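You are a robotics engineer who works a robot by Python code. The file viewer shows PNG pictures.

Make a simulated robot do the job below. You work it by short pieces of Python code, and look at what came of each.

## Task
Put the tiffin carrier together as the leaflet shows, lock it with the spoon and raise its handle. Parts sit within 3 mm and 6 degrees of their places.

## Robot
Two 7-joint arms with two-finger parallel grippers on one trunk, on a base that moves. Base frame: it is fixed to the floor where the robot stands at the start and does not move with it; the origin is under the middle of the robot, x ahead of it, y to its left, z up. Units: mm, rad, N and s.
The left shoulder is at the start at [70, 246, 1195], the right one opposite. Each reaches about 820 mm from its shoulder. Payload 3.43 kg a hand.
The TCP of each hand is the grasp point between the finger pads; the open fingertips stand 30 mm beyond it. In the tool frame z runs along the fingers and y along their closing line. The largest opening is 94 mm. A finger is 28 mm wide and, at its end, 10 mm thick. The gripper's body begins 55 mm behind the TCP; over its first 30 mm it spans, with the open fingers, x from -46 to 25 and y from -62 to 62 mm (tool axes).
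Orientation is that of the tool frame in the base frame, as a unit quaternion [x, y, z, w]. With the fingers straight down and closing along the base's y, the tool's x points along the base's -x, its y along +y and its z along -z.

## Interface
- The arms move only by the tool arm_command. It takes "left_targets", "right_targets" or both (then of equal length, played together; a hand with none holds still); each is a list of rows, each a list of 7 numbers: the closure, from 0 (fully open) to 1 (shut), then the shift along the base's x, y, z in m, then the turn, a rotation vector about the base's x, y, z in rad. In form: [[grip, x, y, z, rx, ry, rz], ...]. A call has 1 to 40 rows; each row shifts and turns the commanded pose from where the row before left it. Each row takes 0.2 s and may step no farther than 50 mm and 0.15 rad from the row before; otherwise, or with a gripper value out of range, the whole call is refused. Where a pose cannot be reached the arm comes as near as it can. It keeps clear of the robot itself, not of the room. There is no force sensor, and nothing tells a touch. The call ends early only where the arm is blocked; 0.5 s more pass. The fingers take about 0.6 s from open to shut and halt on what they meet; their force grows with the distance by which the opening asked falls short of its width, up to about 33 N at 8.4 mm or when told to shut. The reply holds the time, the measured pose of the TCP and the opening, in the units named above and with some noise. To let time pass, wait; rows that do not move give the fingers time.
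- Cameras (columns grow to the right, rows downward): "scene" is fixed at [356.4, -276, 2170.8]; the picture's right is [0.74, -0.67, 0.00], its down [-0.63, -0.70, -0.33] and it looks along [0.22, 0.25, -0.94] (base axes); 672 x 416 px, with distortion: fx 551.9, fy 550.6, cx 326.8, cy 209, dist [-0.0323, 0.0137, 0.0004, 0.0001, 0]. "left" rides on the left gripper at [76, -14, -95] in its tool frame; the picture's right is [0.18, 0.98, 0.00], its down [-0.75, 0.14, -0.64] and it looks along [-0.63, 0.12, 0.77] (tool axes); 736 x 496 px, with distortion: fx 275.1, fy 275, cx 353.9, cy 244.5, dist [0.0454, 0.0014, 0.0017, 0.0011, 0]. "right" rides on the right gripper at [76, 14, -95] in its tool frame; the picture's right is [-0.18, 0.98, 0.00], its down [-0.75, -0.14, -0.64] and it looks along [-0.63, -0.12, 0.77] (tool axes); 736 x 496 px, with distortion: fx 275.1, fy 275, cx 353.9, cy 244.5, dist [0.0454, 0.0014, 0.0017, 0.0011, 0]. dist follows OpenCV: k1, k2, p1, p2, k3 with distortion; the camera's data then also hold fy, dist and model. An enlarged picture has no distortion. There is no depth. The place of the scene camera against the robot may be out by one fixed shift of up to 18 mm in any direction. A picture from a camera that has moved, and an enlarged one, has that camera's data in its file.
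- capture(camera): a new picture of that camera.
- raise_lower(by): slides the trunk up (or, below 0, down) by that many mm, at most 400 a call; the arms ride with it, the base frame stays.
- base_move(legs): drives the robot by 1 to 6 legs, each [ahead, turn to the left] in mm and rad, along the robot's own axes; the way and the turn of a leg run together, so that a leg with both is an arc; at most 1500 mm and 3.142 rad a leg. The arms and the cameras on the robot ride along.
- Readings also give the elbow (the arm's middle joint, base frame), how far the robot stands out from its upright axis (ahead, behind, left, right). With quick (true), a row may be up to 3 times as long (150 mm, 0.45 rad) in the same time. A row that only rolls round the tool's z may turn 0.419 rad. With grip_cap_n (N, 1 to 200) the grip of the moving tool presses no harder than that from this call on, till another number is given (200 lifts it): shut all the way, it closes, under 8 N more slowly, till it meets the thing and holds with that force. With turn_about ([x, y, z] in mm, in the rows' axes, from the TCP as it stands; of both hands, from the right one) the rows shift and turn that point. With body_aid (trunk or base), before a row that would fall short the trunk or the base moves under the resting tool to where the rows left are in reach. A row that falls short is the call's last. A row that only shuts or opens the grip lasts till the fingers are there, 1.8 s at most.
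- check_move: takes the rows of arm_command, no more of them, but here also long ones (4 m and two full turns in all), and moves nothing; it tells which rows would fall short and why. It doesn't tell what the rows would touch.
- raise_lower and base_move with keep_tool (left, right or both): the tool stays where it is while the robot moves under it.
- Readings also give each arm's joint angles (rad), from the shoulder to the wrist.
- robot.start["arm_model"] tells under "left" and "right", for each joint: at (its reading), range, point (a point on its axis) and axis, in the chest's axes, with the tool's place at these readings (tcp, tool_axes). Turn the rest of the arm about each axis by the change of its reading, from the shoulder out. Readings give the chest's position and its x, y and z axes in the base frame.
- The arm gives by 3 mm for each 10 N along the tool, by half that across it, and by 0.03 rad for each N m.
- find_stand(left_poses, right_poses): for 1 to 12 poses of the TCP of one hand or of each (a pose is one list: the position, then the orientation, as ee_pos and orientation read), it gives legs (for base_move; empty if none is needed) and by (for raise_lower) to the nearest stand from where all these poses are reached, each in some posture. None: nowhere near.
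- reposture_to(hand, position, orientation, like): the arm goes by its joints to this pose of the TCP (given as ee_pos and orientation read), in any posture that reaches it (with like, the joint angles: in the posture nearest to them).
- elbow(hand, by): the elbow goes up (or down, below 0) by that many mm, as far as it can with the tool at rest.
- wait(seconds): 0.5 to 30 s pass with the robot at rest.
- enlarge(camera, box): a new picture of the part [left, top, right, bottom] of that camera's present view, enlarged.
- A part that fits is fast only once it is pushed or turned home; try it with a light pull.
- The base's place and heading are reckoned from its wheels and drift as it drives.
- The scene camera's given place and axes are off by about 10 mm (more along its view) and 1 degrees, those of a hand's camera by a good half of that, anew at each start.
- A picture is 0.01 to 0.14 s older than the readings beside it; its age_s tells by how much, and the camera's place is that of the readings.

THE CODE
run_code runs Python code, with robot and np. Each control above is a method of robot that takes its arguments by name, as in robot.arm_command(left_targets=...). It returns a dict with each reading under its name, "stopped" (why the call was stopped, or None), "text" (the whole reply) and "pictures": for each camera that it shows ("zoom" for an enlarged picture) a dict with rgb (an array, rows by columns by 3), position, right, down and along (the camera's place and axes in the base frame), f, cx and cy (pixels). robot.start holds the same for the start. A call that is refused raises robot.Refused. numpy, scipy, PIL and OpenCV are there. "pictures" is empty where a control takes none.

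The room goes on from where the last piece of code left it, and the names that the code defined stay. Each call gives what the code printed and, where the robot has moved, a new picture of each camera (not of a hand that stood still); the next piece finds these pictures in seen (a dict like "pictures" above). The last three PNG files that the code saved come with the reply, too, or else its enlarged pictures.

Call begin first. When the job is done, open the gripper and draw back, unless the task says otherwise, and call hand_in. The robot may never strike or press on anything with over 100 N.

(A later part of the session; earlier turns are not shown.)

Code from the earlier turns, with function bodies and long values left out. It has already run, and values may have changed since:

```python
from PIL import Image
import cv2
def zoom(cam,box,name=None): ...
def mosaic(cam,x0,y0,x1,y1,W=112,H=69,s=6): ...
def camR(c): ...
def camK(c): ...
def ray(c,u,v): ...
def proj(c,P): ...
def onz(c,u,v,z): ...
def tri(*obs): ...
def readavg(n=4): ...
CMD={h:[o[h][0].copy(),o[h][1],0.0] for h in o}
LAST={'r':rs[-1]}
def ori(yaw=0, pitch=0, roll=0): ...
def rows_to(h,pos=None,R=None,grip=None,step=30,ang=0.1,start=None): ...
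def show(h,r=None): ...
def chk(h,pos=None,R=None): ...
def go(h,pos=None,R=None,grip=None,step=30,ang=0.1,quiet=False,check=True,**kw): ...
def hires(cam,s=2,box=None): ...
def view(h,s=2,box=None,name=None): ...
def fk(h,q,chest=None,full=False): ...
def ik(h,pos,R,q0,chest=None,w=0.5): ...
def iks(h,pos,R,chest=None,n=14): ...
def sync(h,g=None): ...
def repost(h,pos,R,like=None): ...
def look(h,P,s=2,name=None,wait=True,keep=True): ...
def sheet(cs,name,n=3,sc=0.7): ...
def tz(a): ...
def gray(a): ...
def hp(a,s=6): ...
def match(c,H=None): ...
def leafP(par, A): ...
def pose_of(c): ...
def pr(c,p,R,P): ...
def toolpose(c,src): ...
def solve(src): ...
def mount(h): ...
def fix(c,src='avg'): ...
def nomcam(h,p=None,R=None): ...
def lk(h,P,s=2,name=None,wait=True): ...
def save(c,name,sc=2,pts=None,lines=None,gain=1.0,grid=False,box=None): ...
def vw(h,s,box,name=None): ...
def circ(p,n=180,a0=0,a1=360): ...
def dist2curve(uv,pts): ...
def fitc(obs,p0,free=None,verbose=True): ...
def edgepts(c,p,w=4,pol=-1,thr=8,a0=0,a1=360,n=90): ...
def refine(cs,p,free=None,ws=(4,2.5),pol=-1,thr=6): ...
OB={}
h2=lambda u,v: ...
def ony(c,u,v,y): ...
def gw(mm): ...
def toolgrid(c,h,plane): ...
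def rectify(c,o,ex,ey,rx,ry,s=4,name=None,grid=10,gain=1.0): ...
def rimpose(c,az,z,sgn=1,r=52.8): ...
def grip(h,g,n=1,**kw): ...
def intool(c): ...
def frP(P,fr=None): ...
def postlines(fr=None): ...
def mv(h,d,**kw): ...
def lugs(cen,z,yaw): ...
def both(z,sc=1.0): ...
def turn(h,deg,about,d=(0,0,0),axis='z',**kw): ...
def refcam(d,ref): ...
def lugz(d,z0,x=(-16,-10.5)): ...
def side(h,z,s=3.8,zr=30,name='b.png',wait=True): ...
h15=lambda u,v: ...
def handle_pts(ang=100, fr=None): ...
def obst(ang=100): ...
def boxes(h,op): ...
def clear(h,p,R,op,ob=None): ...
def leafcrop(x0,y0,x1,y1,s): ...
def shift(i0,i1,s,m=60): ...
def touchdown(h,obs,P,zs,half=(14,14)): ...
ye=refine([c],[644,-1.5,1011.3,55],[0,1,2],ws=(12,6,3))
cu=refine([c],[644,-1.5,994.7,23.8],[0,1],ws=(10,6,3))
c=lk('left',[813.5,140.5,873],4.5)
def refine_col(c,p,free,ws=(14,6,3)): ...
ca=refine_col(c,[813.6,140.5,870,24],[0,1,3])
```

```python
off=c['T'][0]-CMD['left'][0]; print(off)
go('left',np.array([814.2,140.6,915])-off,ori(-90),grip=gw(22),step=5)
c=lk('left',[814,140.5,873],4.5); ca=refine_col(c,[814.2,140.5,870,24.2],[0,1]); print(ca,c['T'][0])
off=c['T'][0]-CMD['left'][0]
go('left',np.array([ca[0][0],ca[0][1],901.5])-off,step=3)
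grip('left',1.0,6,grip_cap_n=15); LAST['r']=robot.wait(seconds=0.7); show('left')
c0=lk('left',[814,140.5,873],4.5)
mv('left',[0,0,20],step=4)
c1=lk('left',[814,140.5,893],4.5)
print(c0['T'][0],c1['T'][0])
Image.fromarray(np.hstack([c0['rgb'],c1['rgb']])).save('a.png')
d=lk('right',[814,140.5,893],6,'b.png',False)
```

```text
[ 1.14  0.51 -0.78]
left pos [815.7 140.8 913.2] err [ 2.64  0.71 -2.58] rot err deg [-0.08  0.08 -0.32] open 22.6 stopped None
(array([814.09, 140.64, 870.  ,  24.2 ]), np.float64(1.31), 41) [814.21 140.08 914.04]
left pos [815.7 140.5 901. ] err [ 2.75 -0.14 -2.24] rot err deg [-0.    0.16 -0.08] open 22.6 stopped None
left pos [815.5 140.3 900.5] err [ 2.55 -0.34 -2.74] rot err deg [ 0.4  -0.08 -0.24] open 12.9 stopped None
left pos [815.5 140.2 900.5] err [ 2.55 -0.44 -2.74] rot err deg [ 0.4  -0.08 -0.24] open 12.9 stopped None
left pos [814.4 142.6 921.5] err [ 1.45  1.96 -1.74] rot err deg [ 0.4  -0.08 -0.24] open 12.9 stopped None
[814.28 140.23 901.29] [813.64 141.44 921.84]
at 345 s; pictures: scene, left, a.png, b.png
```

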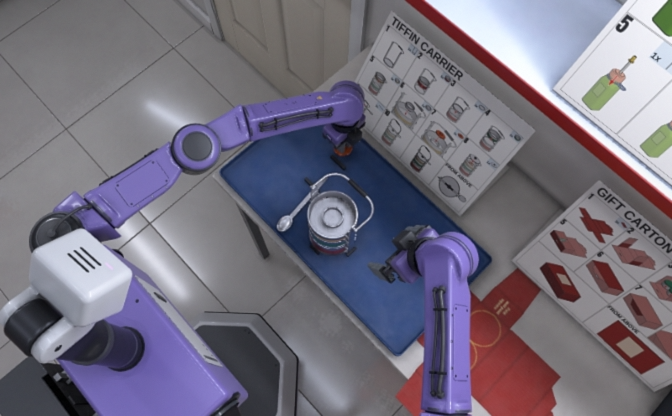

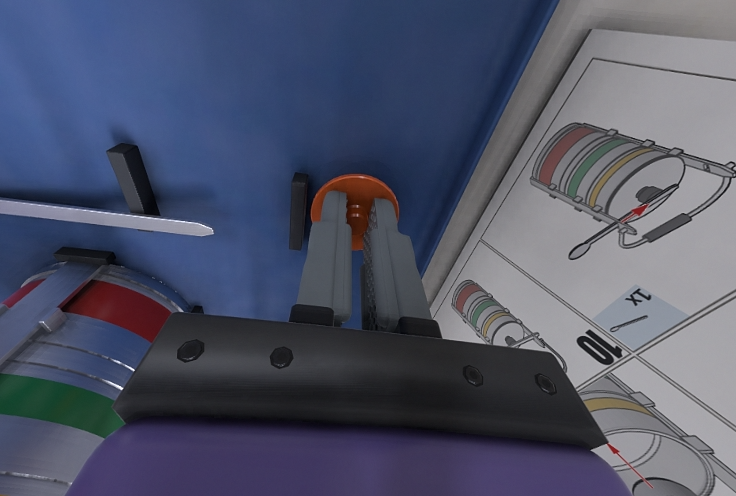

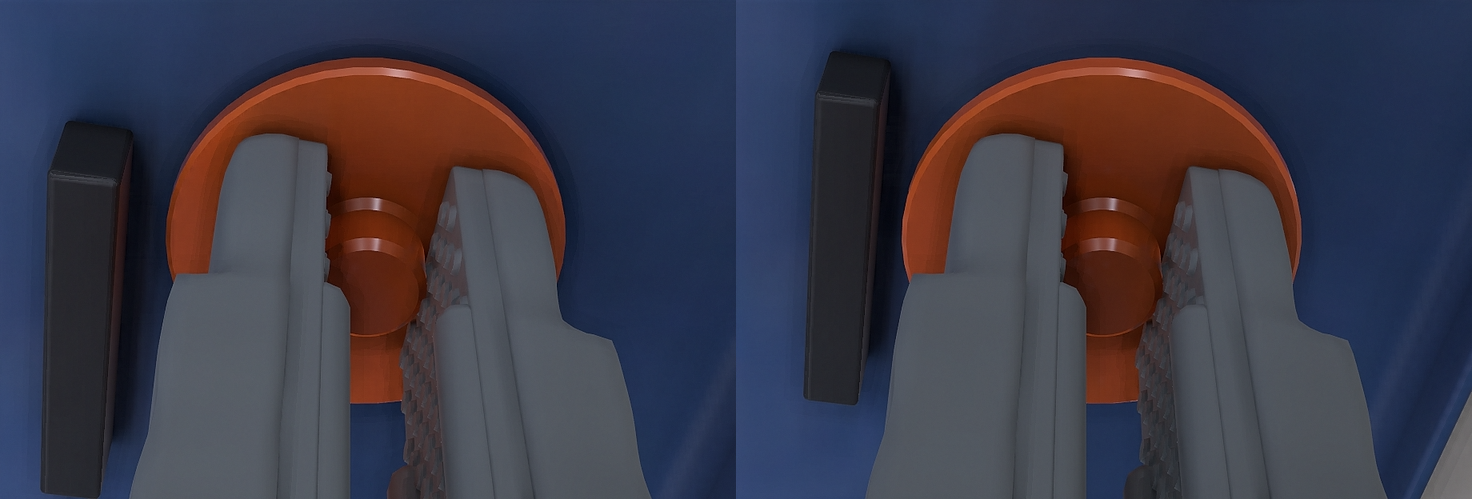

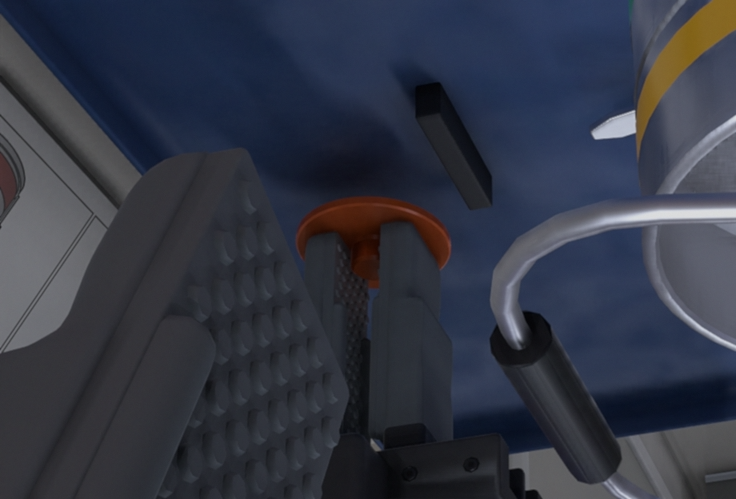

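```python
go('left',[800,150,1000],step=15,quiet=True)
go('left',[760,170,1130],step=25,quiet=True)
go('left',[643,-2.5,1130],step=20,quiet=True)
go('left',[643,-2.5,1075],step=12)
c=vw('left',4,[260,70,460,250]); T=c['T'][0]
ye=refine([c],[644,-2.3,1011.3,55],[0,1],ws=(14,6,3));cu=refine([c],[644.6,-2.3,994.7,23.8],[0,1],ws=(10,6,3))
ca=refine_col(c,[T[0],T[1],T[2]-31.3,24.2],[0,1]); print(ye,cu,ca,T)
save(c,'a.png',1.8,lines=[circ(ye[0],60,0,180),circ(cu[0],60,0,180),circ(ca[0],60,0,180)],gain=1.2)
```

```text
left pos [ 643.3   -0.9 1073.9] err [ 0.3  1.6 -1.1] rot err deg [ 0.16  0.   -0.24] open 12.9 stopped None
(array([ 644.09,   -1.49, 1011.3 ,   55.  ]), np.float64(0.42), 63) (array([644.55,  -2.2 , 994.7 ,  23.8 ]), np.float64(0.95), 42) (array([ 643.9 ,   -2.43, 1042.12,   24.2 ]), np.float64(1.1), 43) [ 643.45   -2.01 1073.42]
at 353 s; pictures: scene, left, a.png
```

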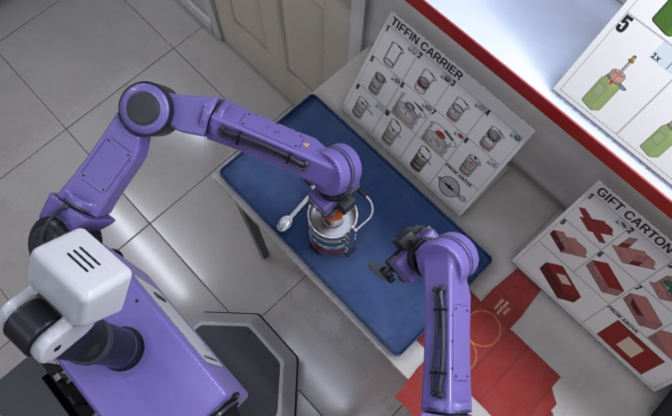

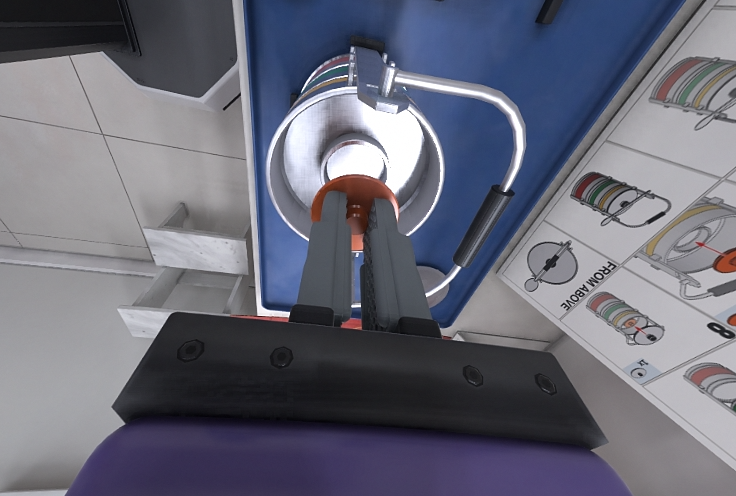

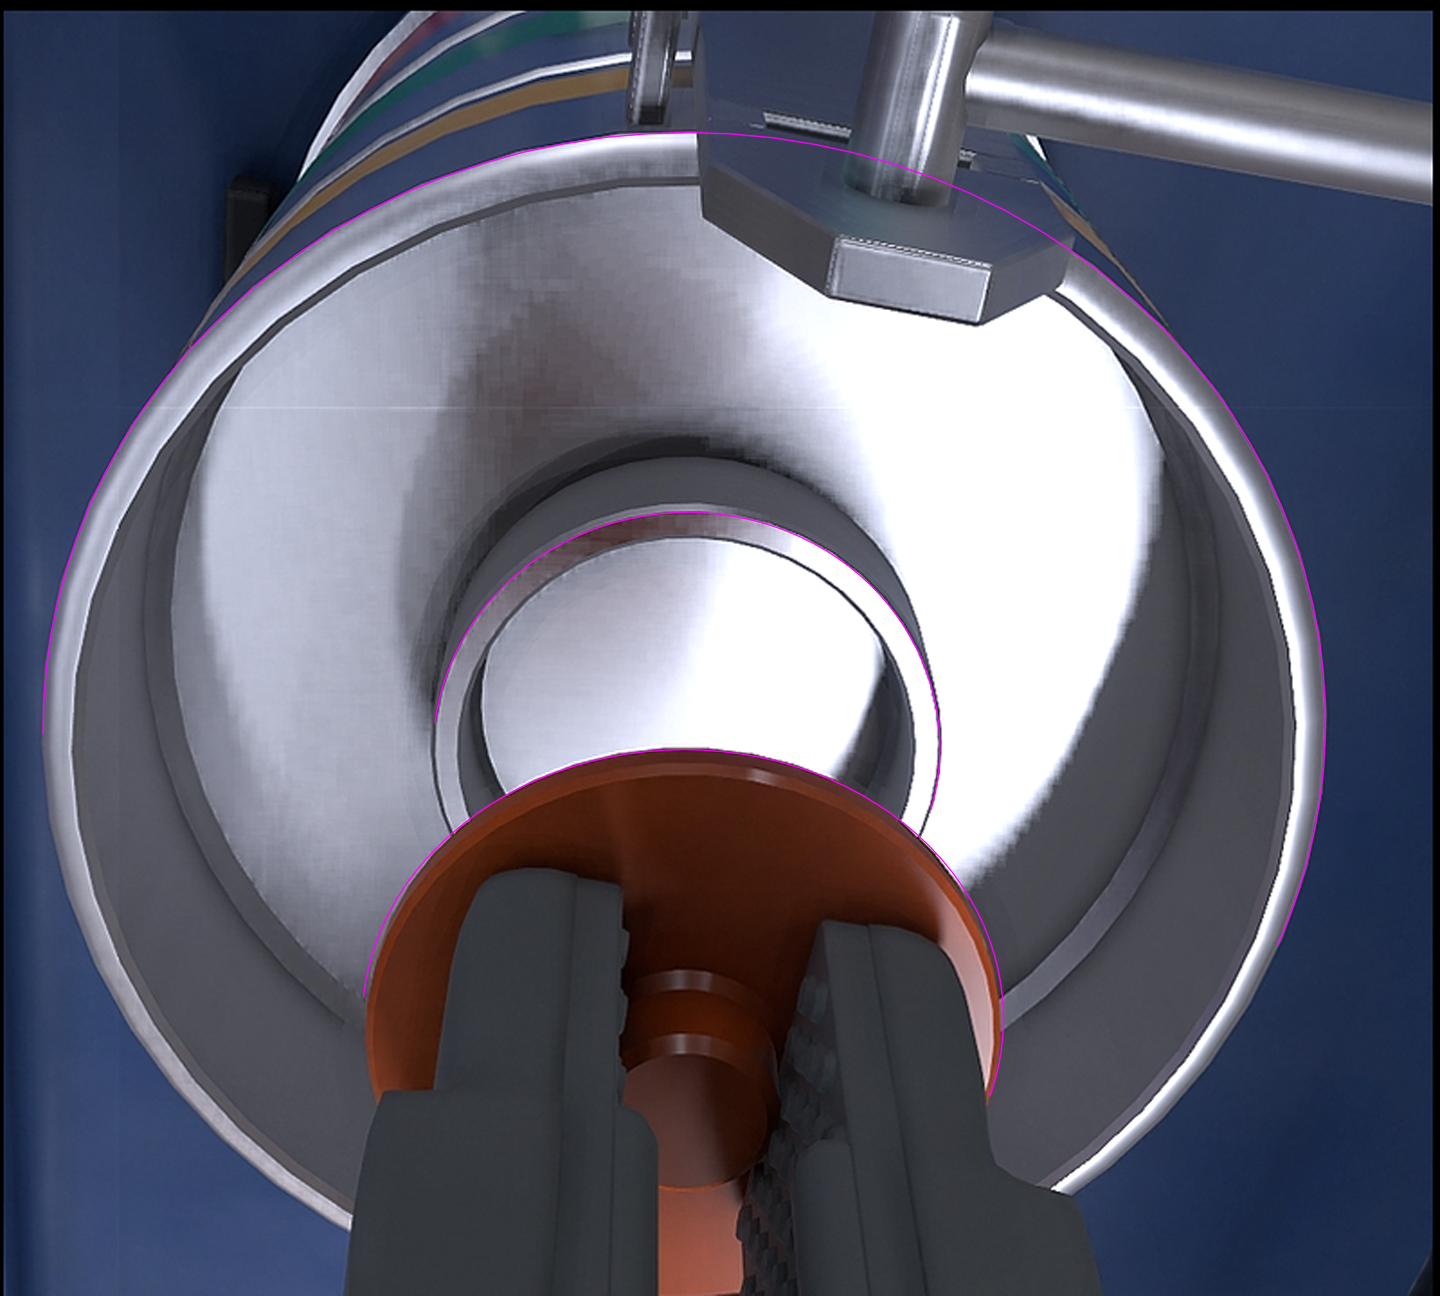

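```python
mv('left',[0.6,0.6,-39.5],step=7)
go('right',[540,-150,1150],ori(40,20),quiet=True)
go('right',[520,-25,1120],ori(0,22))
def frontview(P,s=6,name='b.png',ry=30,rz=18,wait=True):
    d=lk('right',P,s,None,wait); rectify(d,[P[0],P[1],0],[0,-1,0],[0,0,-1],(-ry,ry),(-P[2]-rz,-P[2]+rz),min(22,700/ry),name,5,1.4); return d
d=frontview([644.5,-2,990],ry=35,rz=32)
c=lk('left',[644.5,-2,997],4.5,None,False); rectify(c,[644.5,-2,995],[1,0,0],[0,1,0],(-35,35),(-10,40),18,'a.png',5,1.2)
```

```text
left pos [ 646.    -1.1 1035.2] err [ 2.4  0.8 -0.3] rot err deg [ 0.08  0.08 -0.24] open 12.9 stopped None
right pos [ 519.4  -25.7 1121.3] err [-0.6 -0.7  1.3] rot err deg [-0.11 -0.01 -0.02] open 93.7 stopped None
at 360 s; pictures: scene, right, left, b.png, a.png
```

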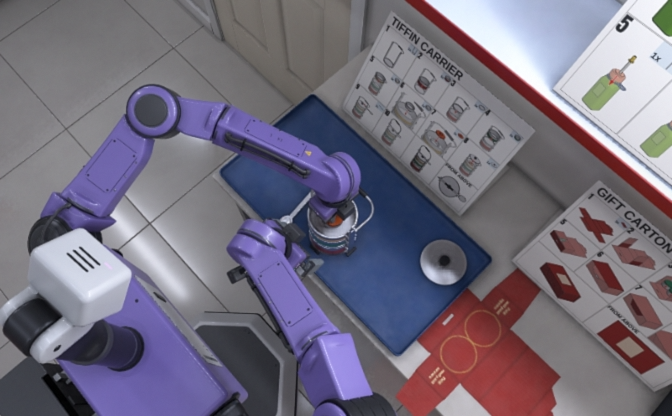

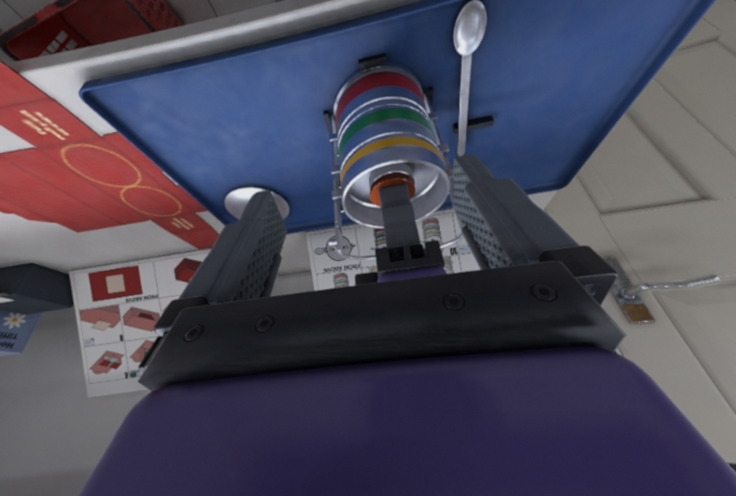

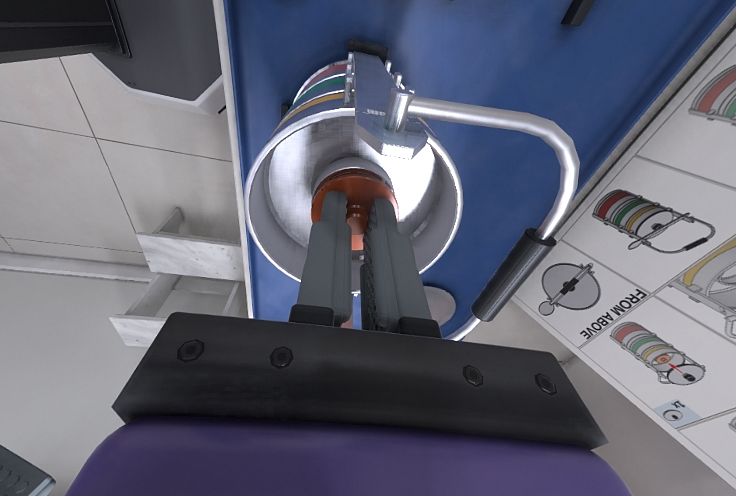

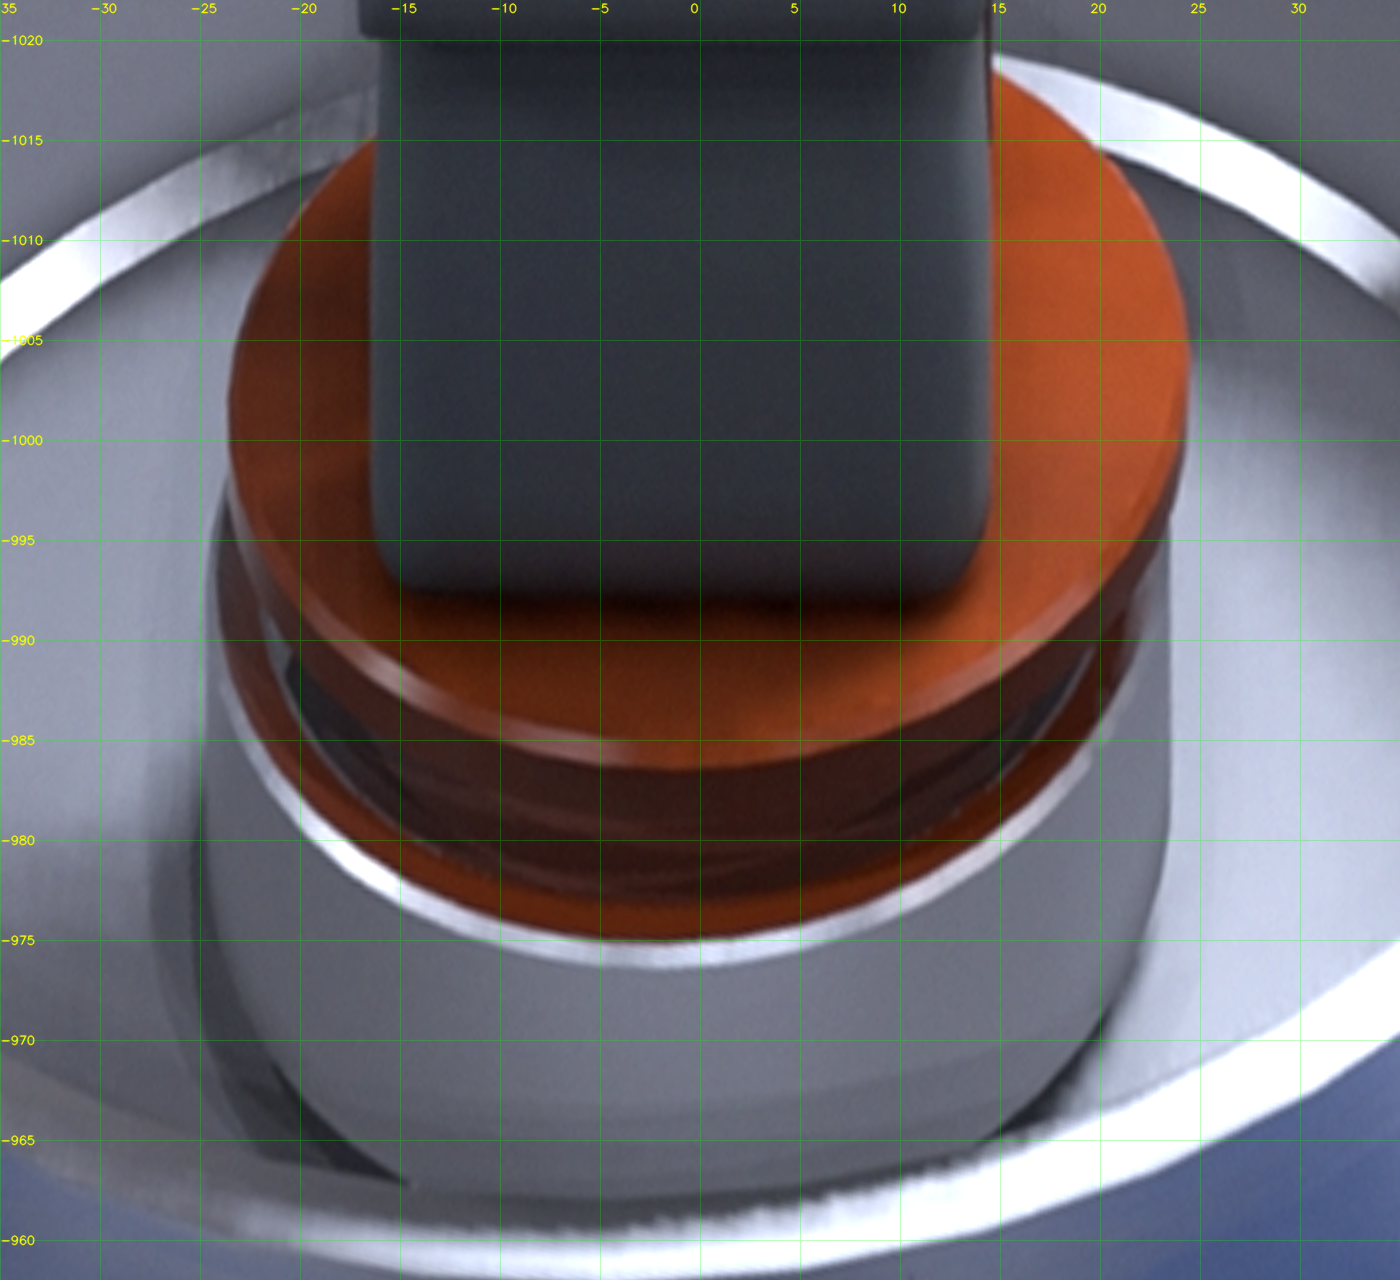

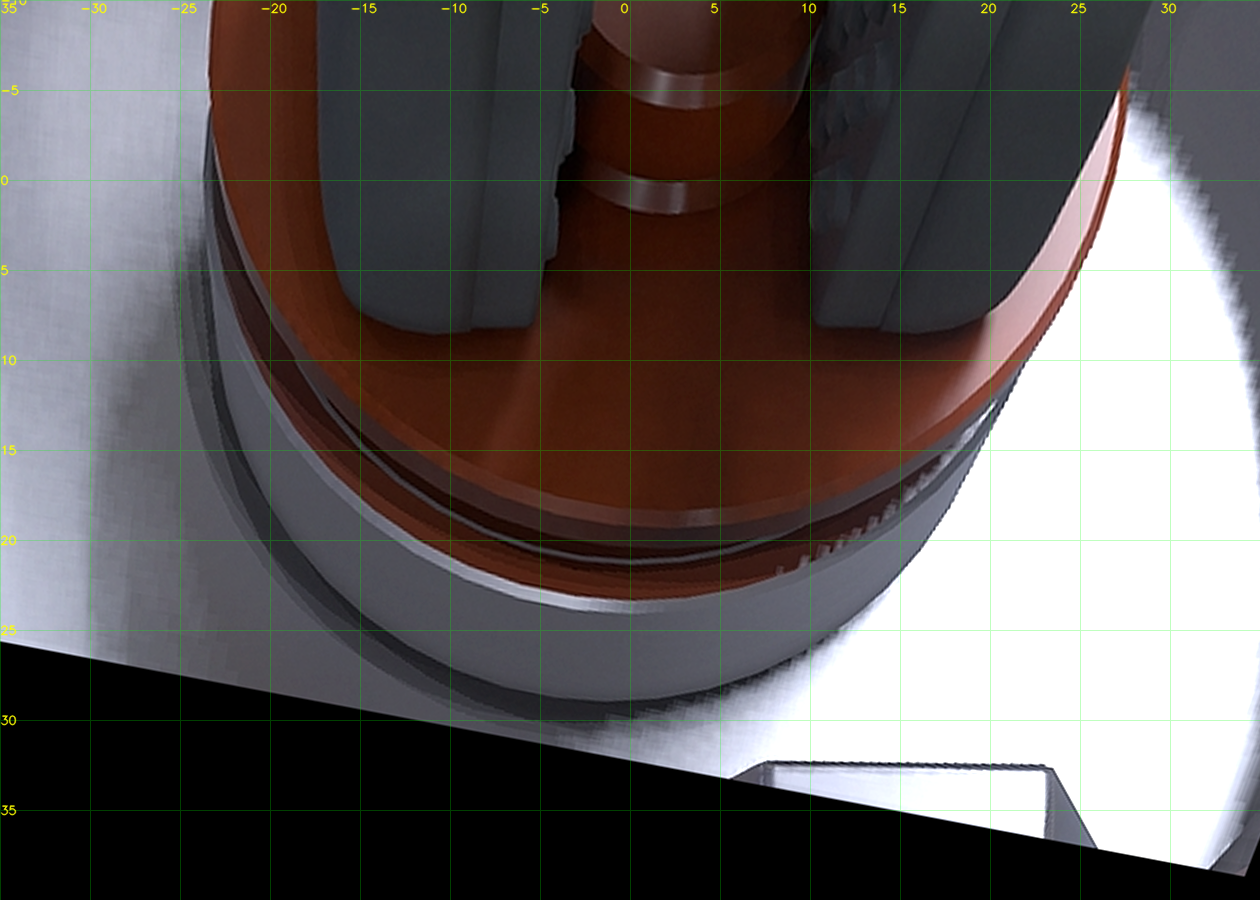

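```python
mv('left',[-0.7,1.0,0])
mv('left',[0,0,-5.2],step=1)
d=frontview([644.5,-2,990],ry=35,rz=25)
c=lk('left',[644.5,-2,997],4.5,None,False); rectify(c,[644.5,-2,995],[1,0,0],[0,1,0],(-35,35),(-10,35),18,'a.png',5,1.2)
```

```text
left pos [ 644.6    0.6 1034.4] err [ 1.7  1.5 -1.1] rot err deg [ 0.08  0.08 -0.24] open 12.9 stopped None
left pos [ 644.9    0.9 1029.2] err [ 2.   1.8 -1.1] rot err deg [ 0.16  0.   -0.24] open 12.9 stopped None
at 363 s; pictures: scene, left, b.png, a.png
```

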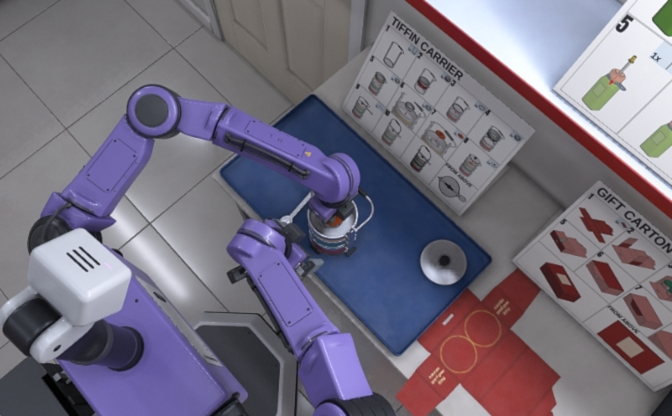

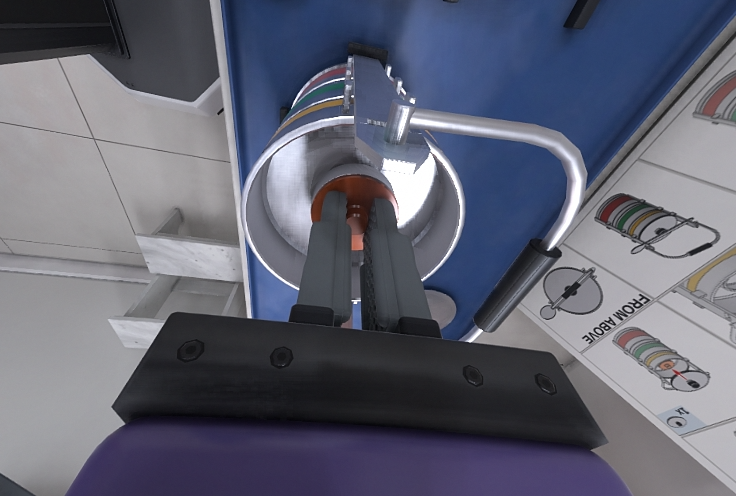

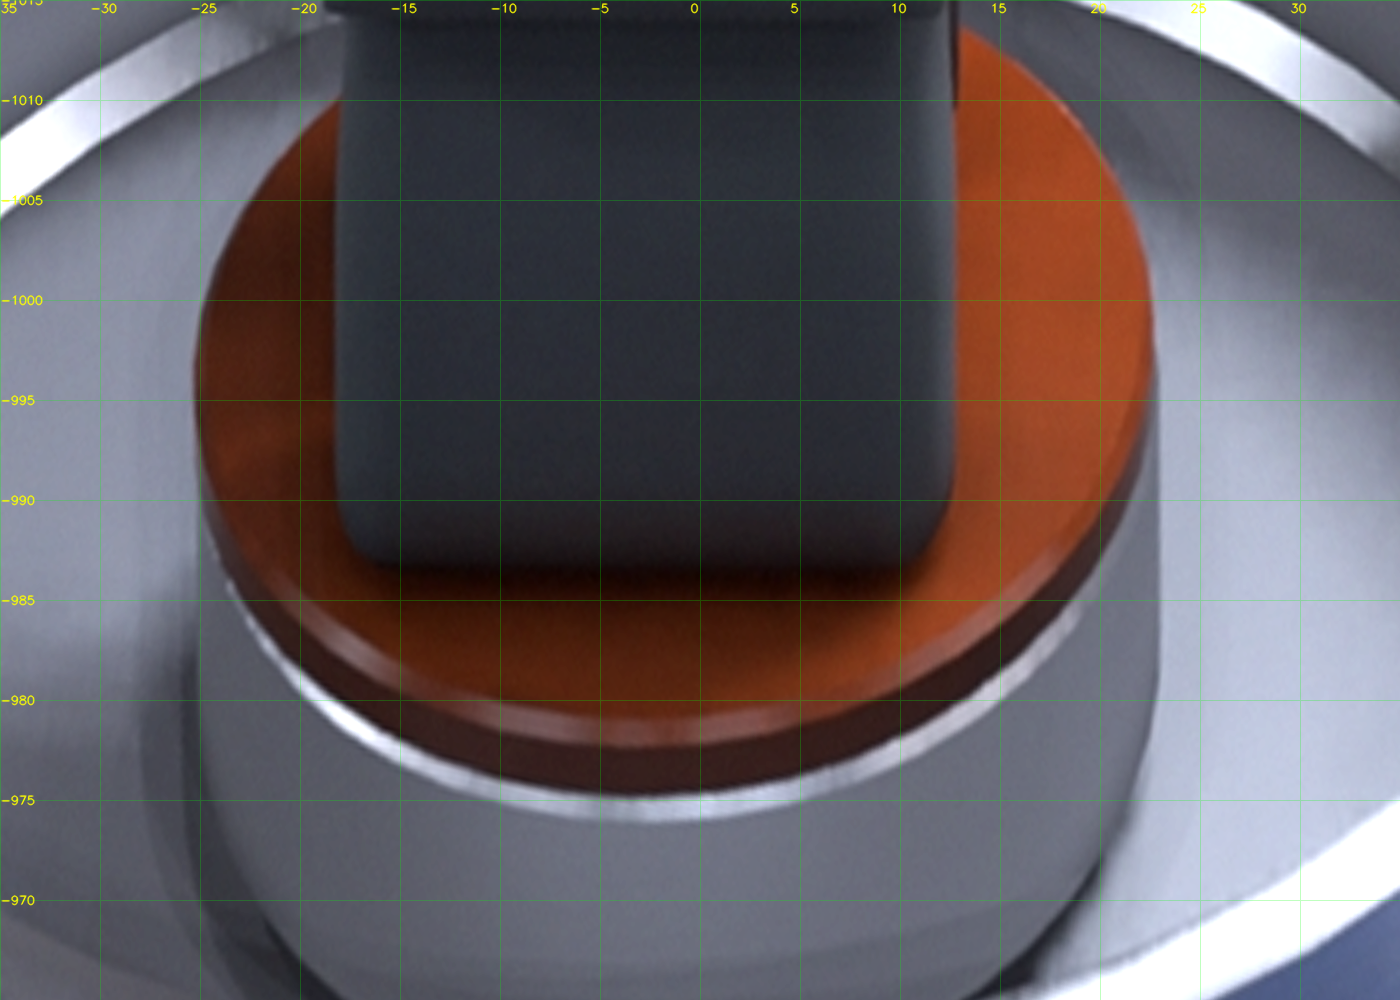

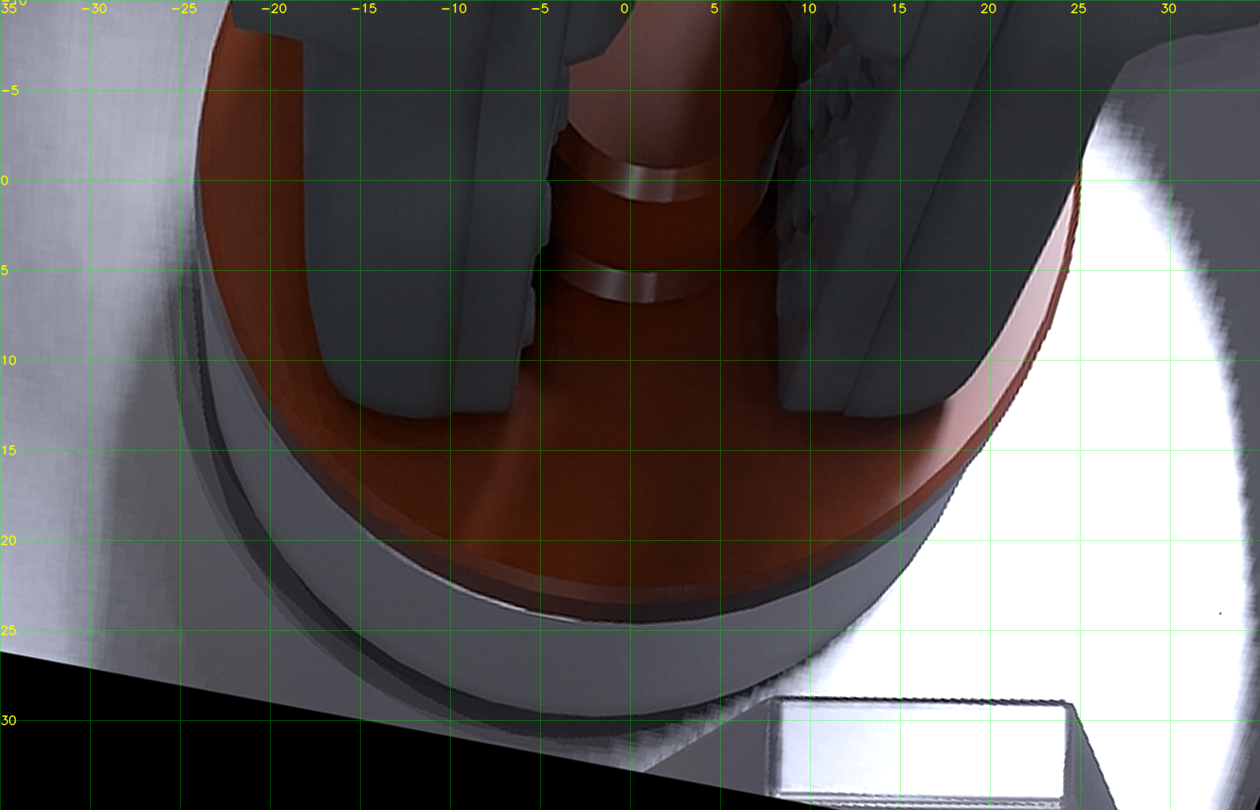

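```python
mv('left',[-0.2,-0.4,0])
grip('left',gw(24),3)
mv('left',[0,0,45],step=7)
c=vw('left',4,[260,70,460,250]); T=c['T'][0]
ye=refine([c],[644,-1.8,1011.3,55],[0,1],ws=(14,6,3))
ca=refine_col(c,[644.4,-1.5,996.7,24.2],[0,1]); print(ye,ca,T)
save(c,'a.png',1.3,lines=[circ(ye[0],60,0,180),circ(ca[0],60,0,180)],gain=1.2)
go('left',[643,-2,1130],step=15,quiet=True)
go('left',[660,190,1130],quiet=True)
go('left',[660,190,1050],ori(-90,45),grip=0)
d=lk('right',[644,-2,1000],3.5); print(refine([d],[644,-1.8,1011.3,55],[0,1],ws=(6,3,2)),refine_col(d,[644.4,-1.5,996.7,24.2],[0,1],ws=(8,4,2)))
save(d,'b.png',1.5,gain=1.3)
```

```text
left pos [ 644.3   -0.6 1030. ] err [ 1.6  0.7 -0.3] rot err deg [ 0.16  0.   -0.24] open 12.9 stopped None
left pos [ 644.4   -0.7 1029.9] err [ 1.7  0.6 -0.4] rot err deg [ 0.16  0.   -0.24] open 23.7 stopped None
left pos [ 643.3    0.  1073.3] err [ 0.6  1.3 -2. ] rot err deg [ 0.16  0.   -0.24] open 23.7 stopped None
(array([ 643.96,   -1.72, 1011.3 ,   55.  ]), np.float64(1.22), 55) (array([644.53,  -2.71, 996.7 ,  24.2 ]), np.float64(0.26), 81) [ 643.71   -0.98 1073.29]
left pos [ 661.7  192.7 1048.8] err [ 1.7  2.7 -1.2] rot err deg [ 0.28 -0.21 -0.09] open 94.0 stopped None
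(array([ 645.13,   -0.94, 1011.3 ,   55.  ]), np.float64(0.84), 78) (array([647.16,  -1.48, 996.7 ,  24.2 ]), np.float64(0.46), 90)
at 373 s; pictures: scene, left, a.png, b.png
```

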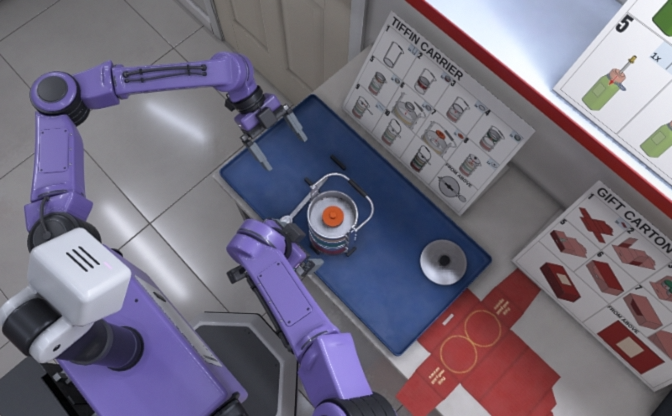

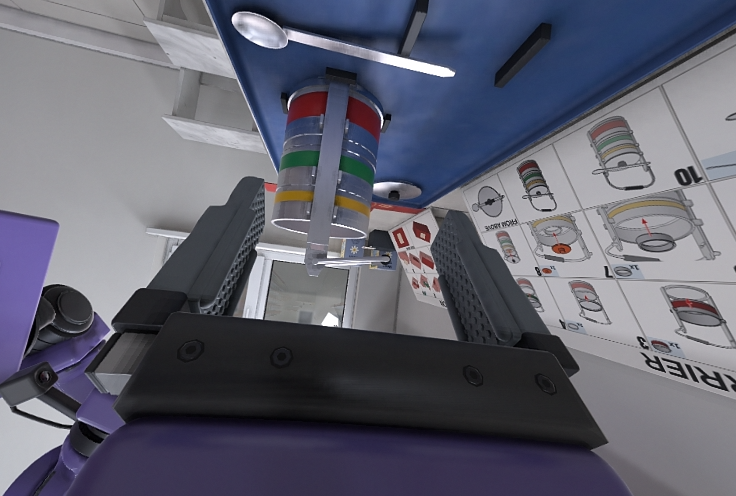

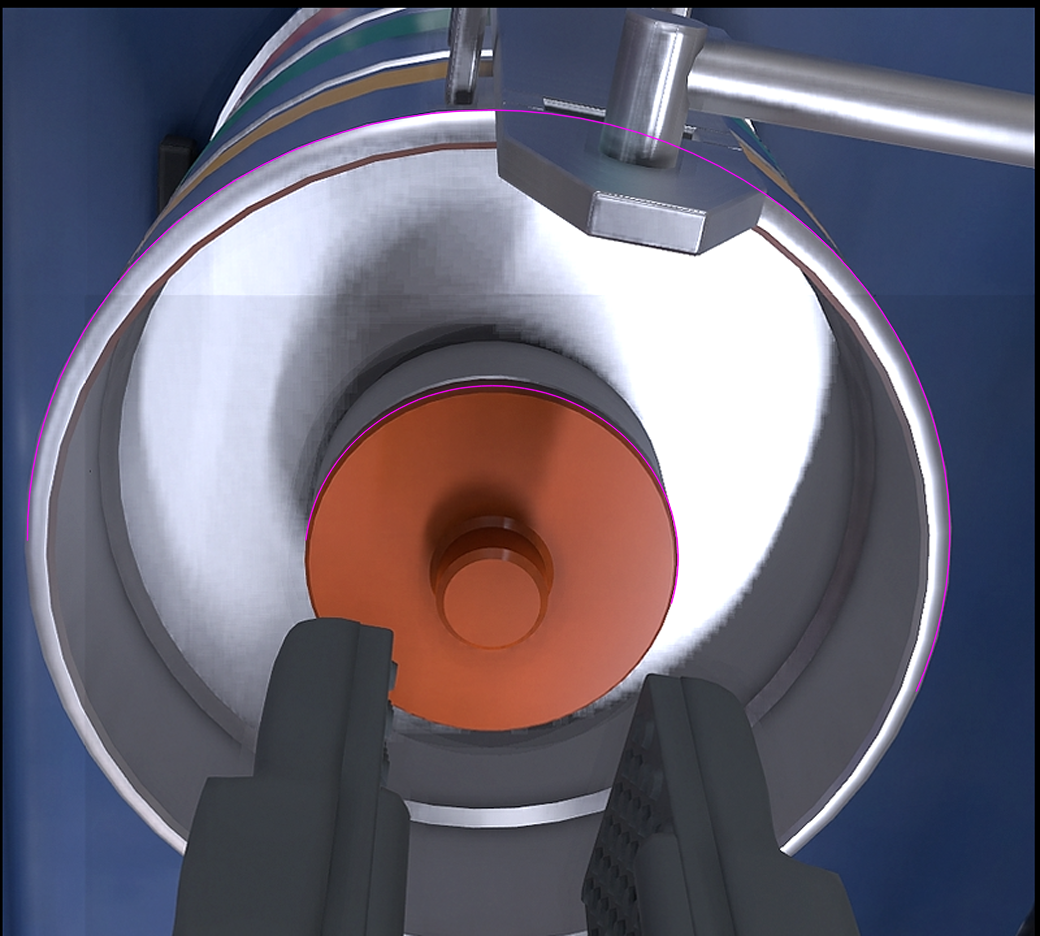

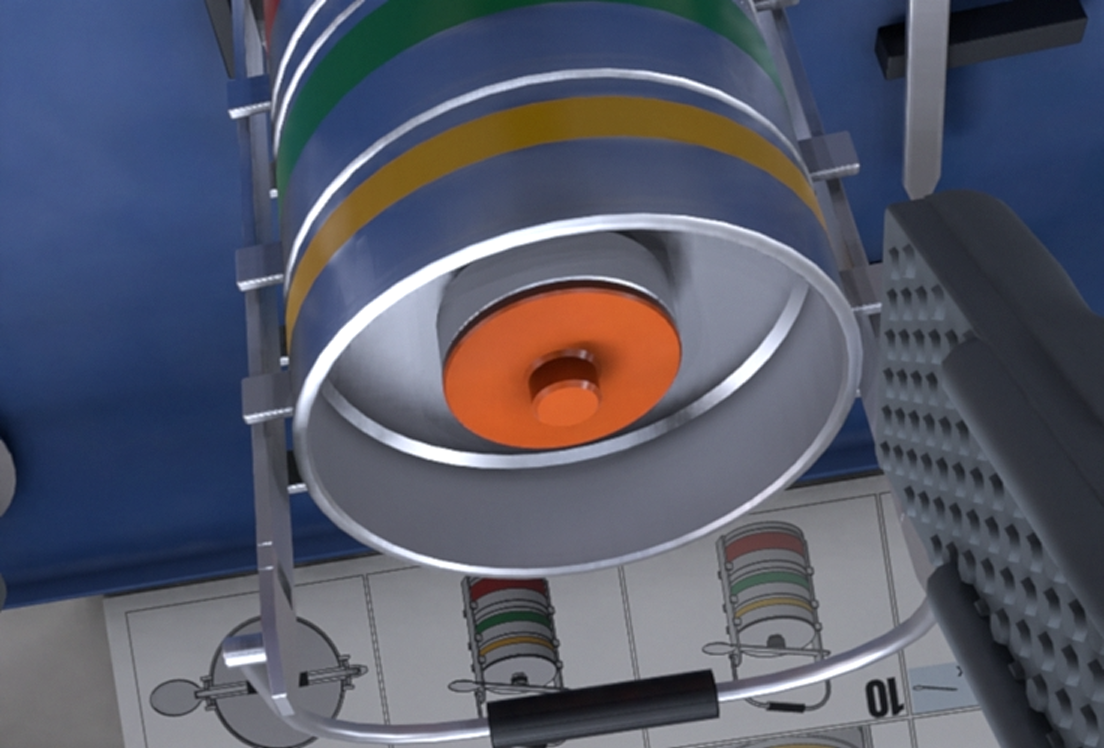

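```python
go('right',[560,-170,1140],ori(40,15),quiet=True)
go('right',[740,-236,1050],ori(90,0),grip=gw(36),quiet=True)
go('right',[787,-236.5,990],step=20,quiet=True)
go('right',[787,-236.5,940],step=12)
c=vw('right',3,[240,80,490,270]); li=refine([c],OB['lid'],[0,1,2],ws=(12,6,3)); print(li,OB['lid'],c['T'][0])
q=li[0]
save(c,'a.png',1.8,lines=[circ(q),circ([q[0],q[1],888,11])],gain=1.4)
d=lk('left',[787,-236.5,880],6,None,False); rectify(d,[787,-236.5,0],[0.966,0.26,0],[0,0,-1],(-60,60),(-915,-850),12,'b.png',5,1.3)
```

```text
right pos [ 787.5 -236.7  941. ] err [ 0.5 -0.2  1. ] rot err deg [0.32 0.16 0.32] open 36.3 stopped None
(array([ 787.07, -235.51,  872.59,   55.23]), np.float64(0.33), 60) [ 786.93 -236.44  872.71   55.23] [ 787.   -236.58  940.84]
at 381 s; pictures: scene, right, a.png, b.png
```

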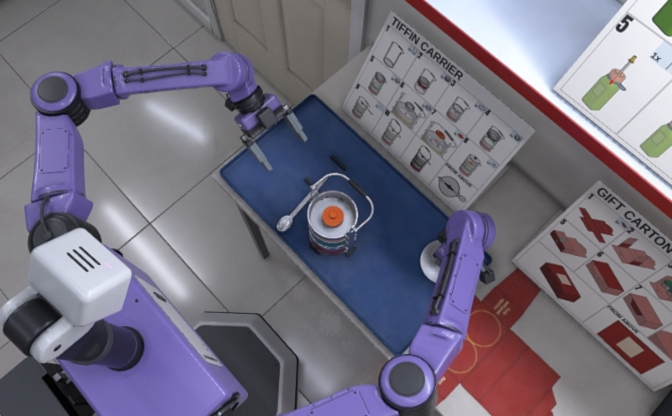

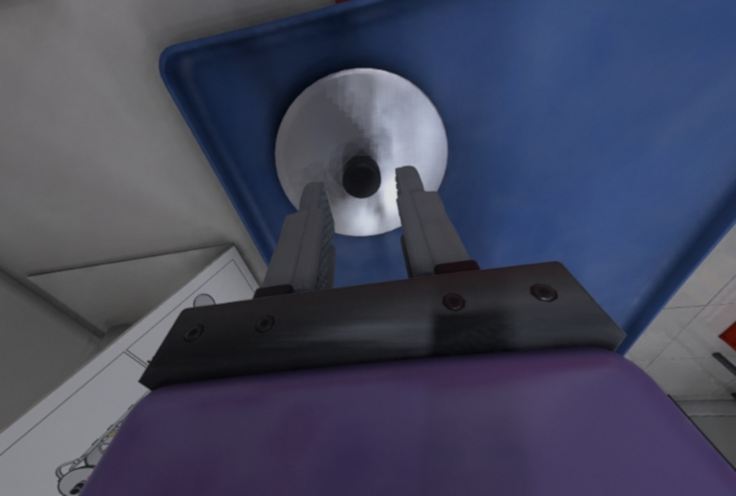

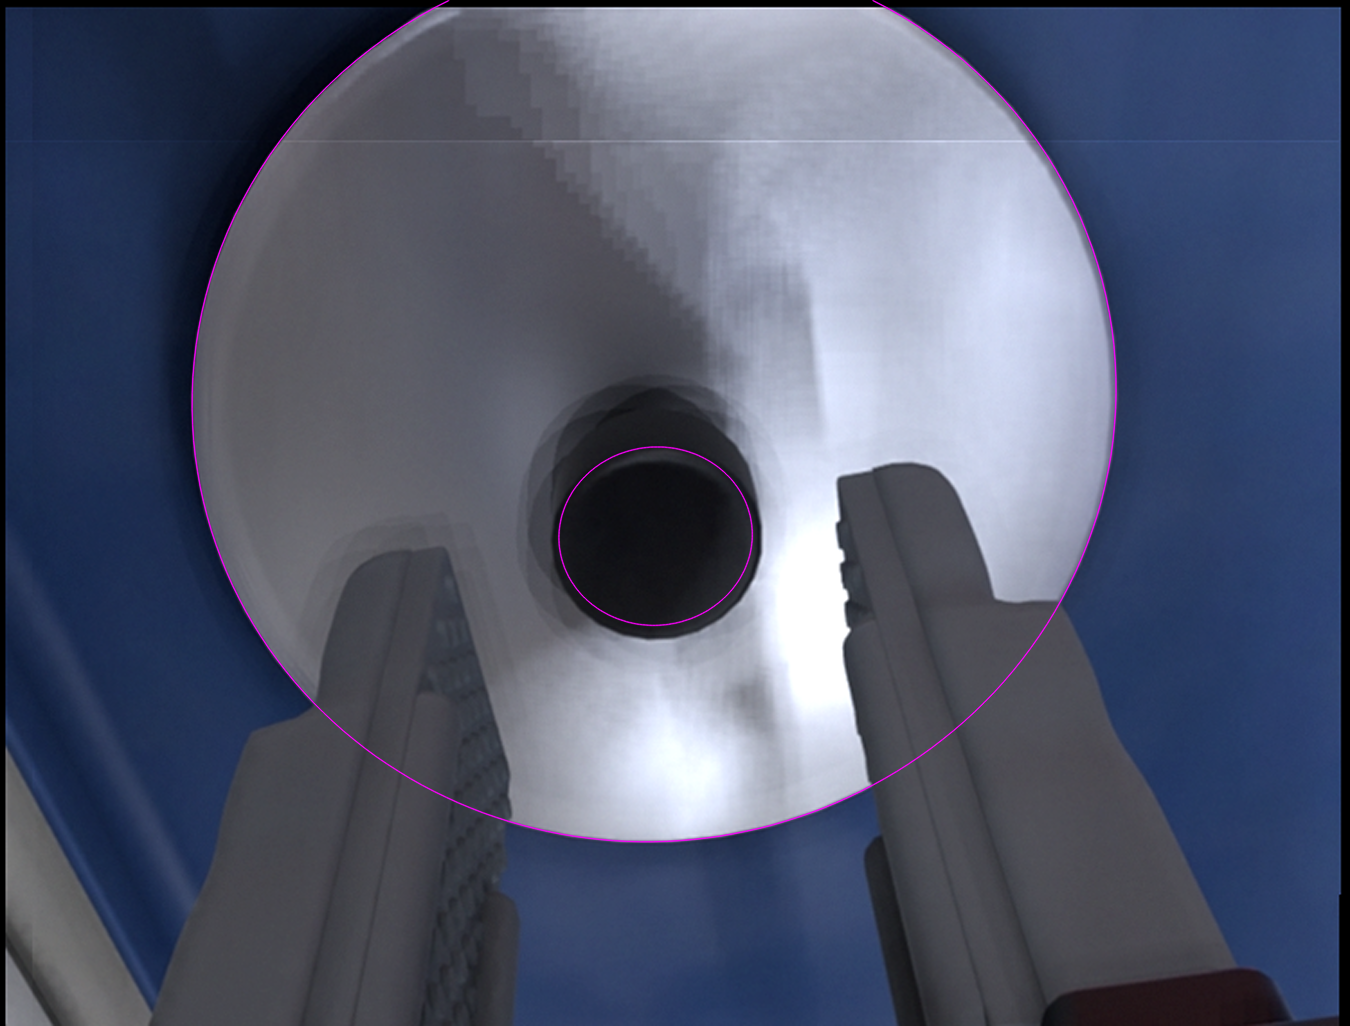

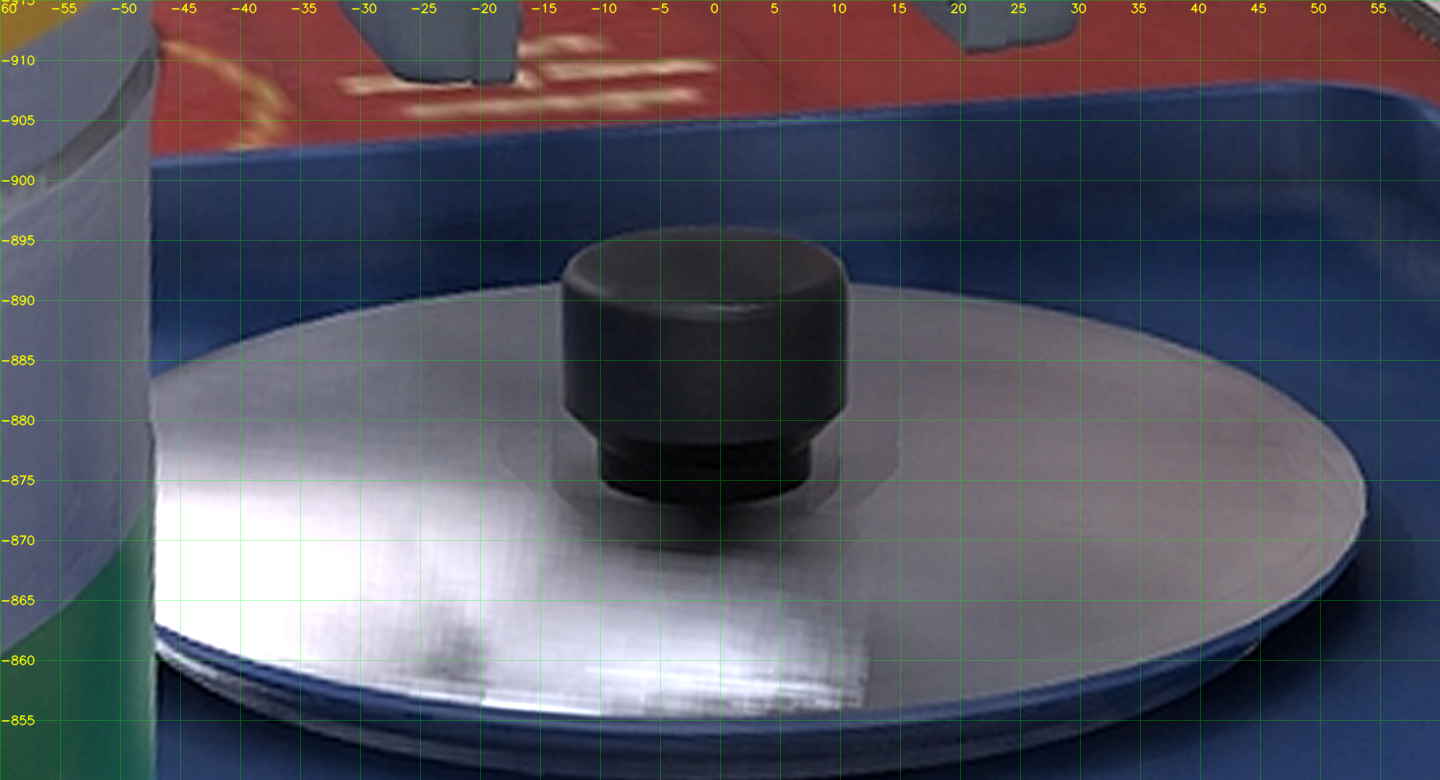

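```python
go('right',[787,-235.9,907.6],step=7)
grip('right',gw(30)); grip('right',1.0,5,grip_cap_n=25); LAST['r']=robot.wait(seconds=0.8); show('right')
c0=vw('right',2.2,[200,60,530,285]); print(refine([c0],[787,-235.7,872.6,55.2,.01,.01],[0,1,2,4,5],ws=(10,6,3)),c0['T'][0])
mv('right',[0,0,20],step=4)
c1=vw('right',2.2,[200,60,530,285]); li=refine([c1],[787,-235.7,892.6,55.2,.01,.01],[0,1,2,4,5],ws=(10,6,3));print(li,c1['T'][0])
Image.fromarray(np.hstack([c0['rgb'],save(c1,None,1,lines=[circ(li[0])])])).save('a.png')
LO=li[0][:3]-c1['T'][0]; print(LO)
```

```text
right pos [ 786.6 -235.5  909.6] err [-0.4  0.4  2. ] rot err deg [0.24 0.08 0.32] open 36.3 stopped None
right pos [ 786.8 -235.4  909.3] err [-0.2  0.5  1.7] rot err deg [0.32 0.16 0.32] open 32.5 stopped None
right pos [ 787.1 -235.4  909.2] err [0.1 0.5 1.6] rot err deg [0.32 0.16 0.32] open 22.5 stopped None
right pos [ 787.1 -235.4  909.2] err [0.1 0.5 1.6] rot err deg [0.32 0.16 0.32] open 22.5 stopped None
(array([ 786.74, -235.64,  872.86,   55.2 ,   -0.14,   -0.21]), np.float64(0.24), 71) [ 786.82 -235.65  907.76]
right pos [ 786.7 -235.2  928. ] err [-0.3  0.7  0.4] rot err deg [0.32 0.16 0.32] open 22.5 stopped None
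(array([ 786.7 , -235.42,  893.03,   55.2 ,   -0.14,   -0.25]), np.float64(0.24), 71) [ 786.78 -235.44  927.9 ]
[ -0.08   0.02 -34.86]
at 388 s; pictures: scene, right, a.png
```

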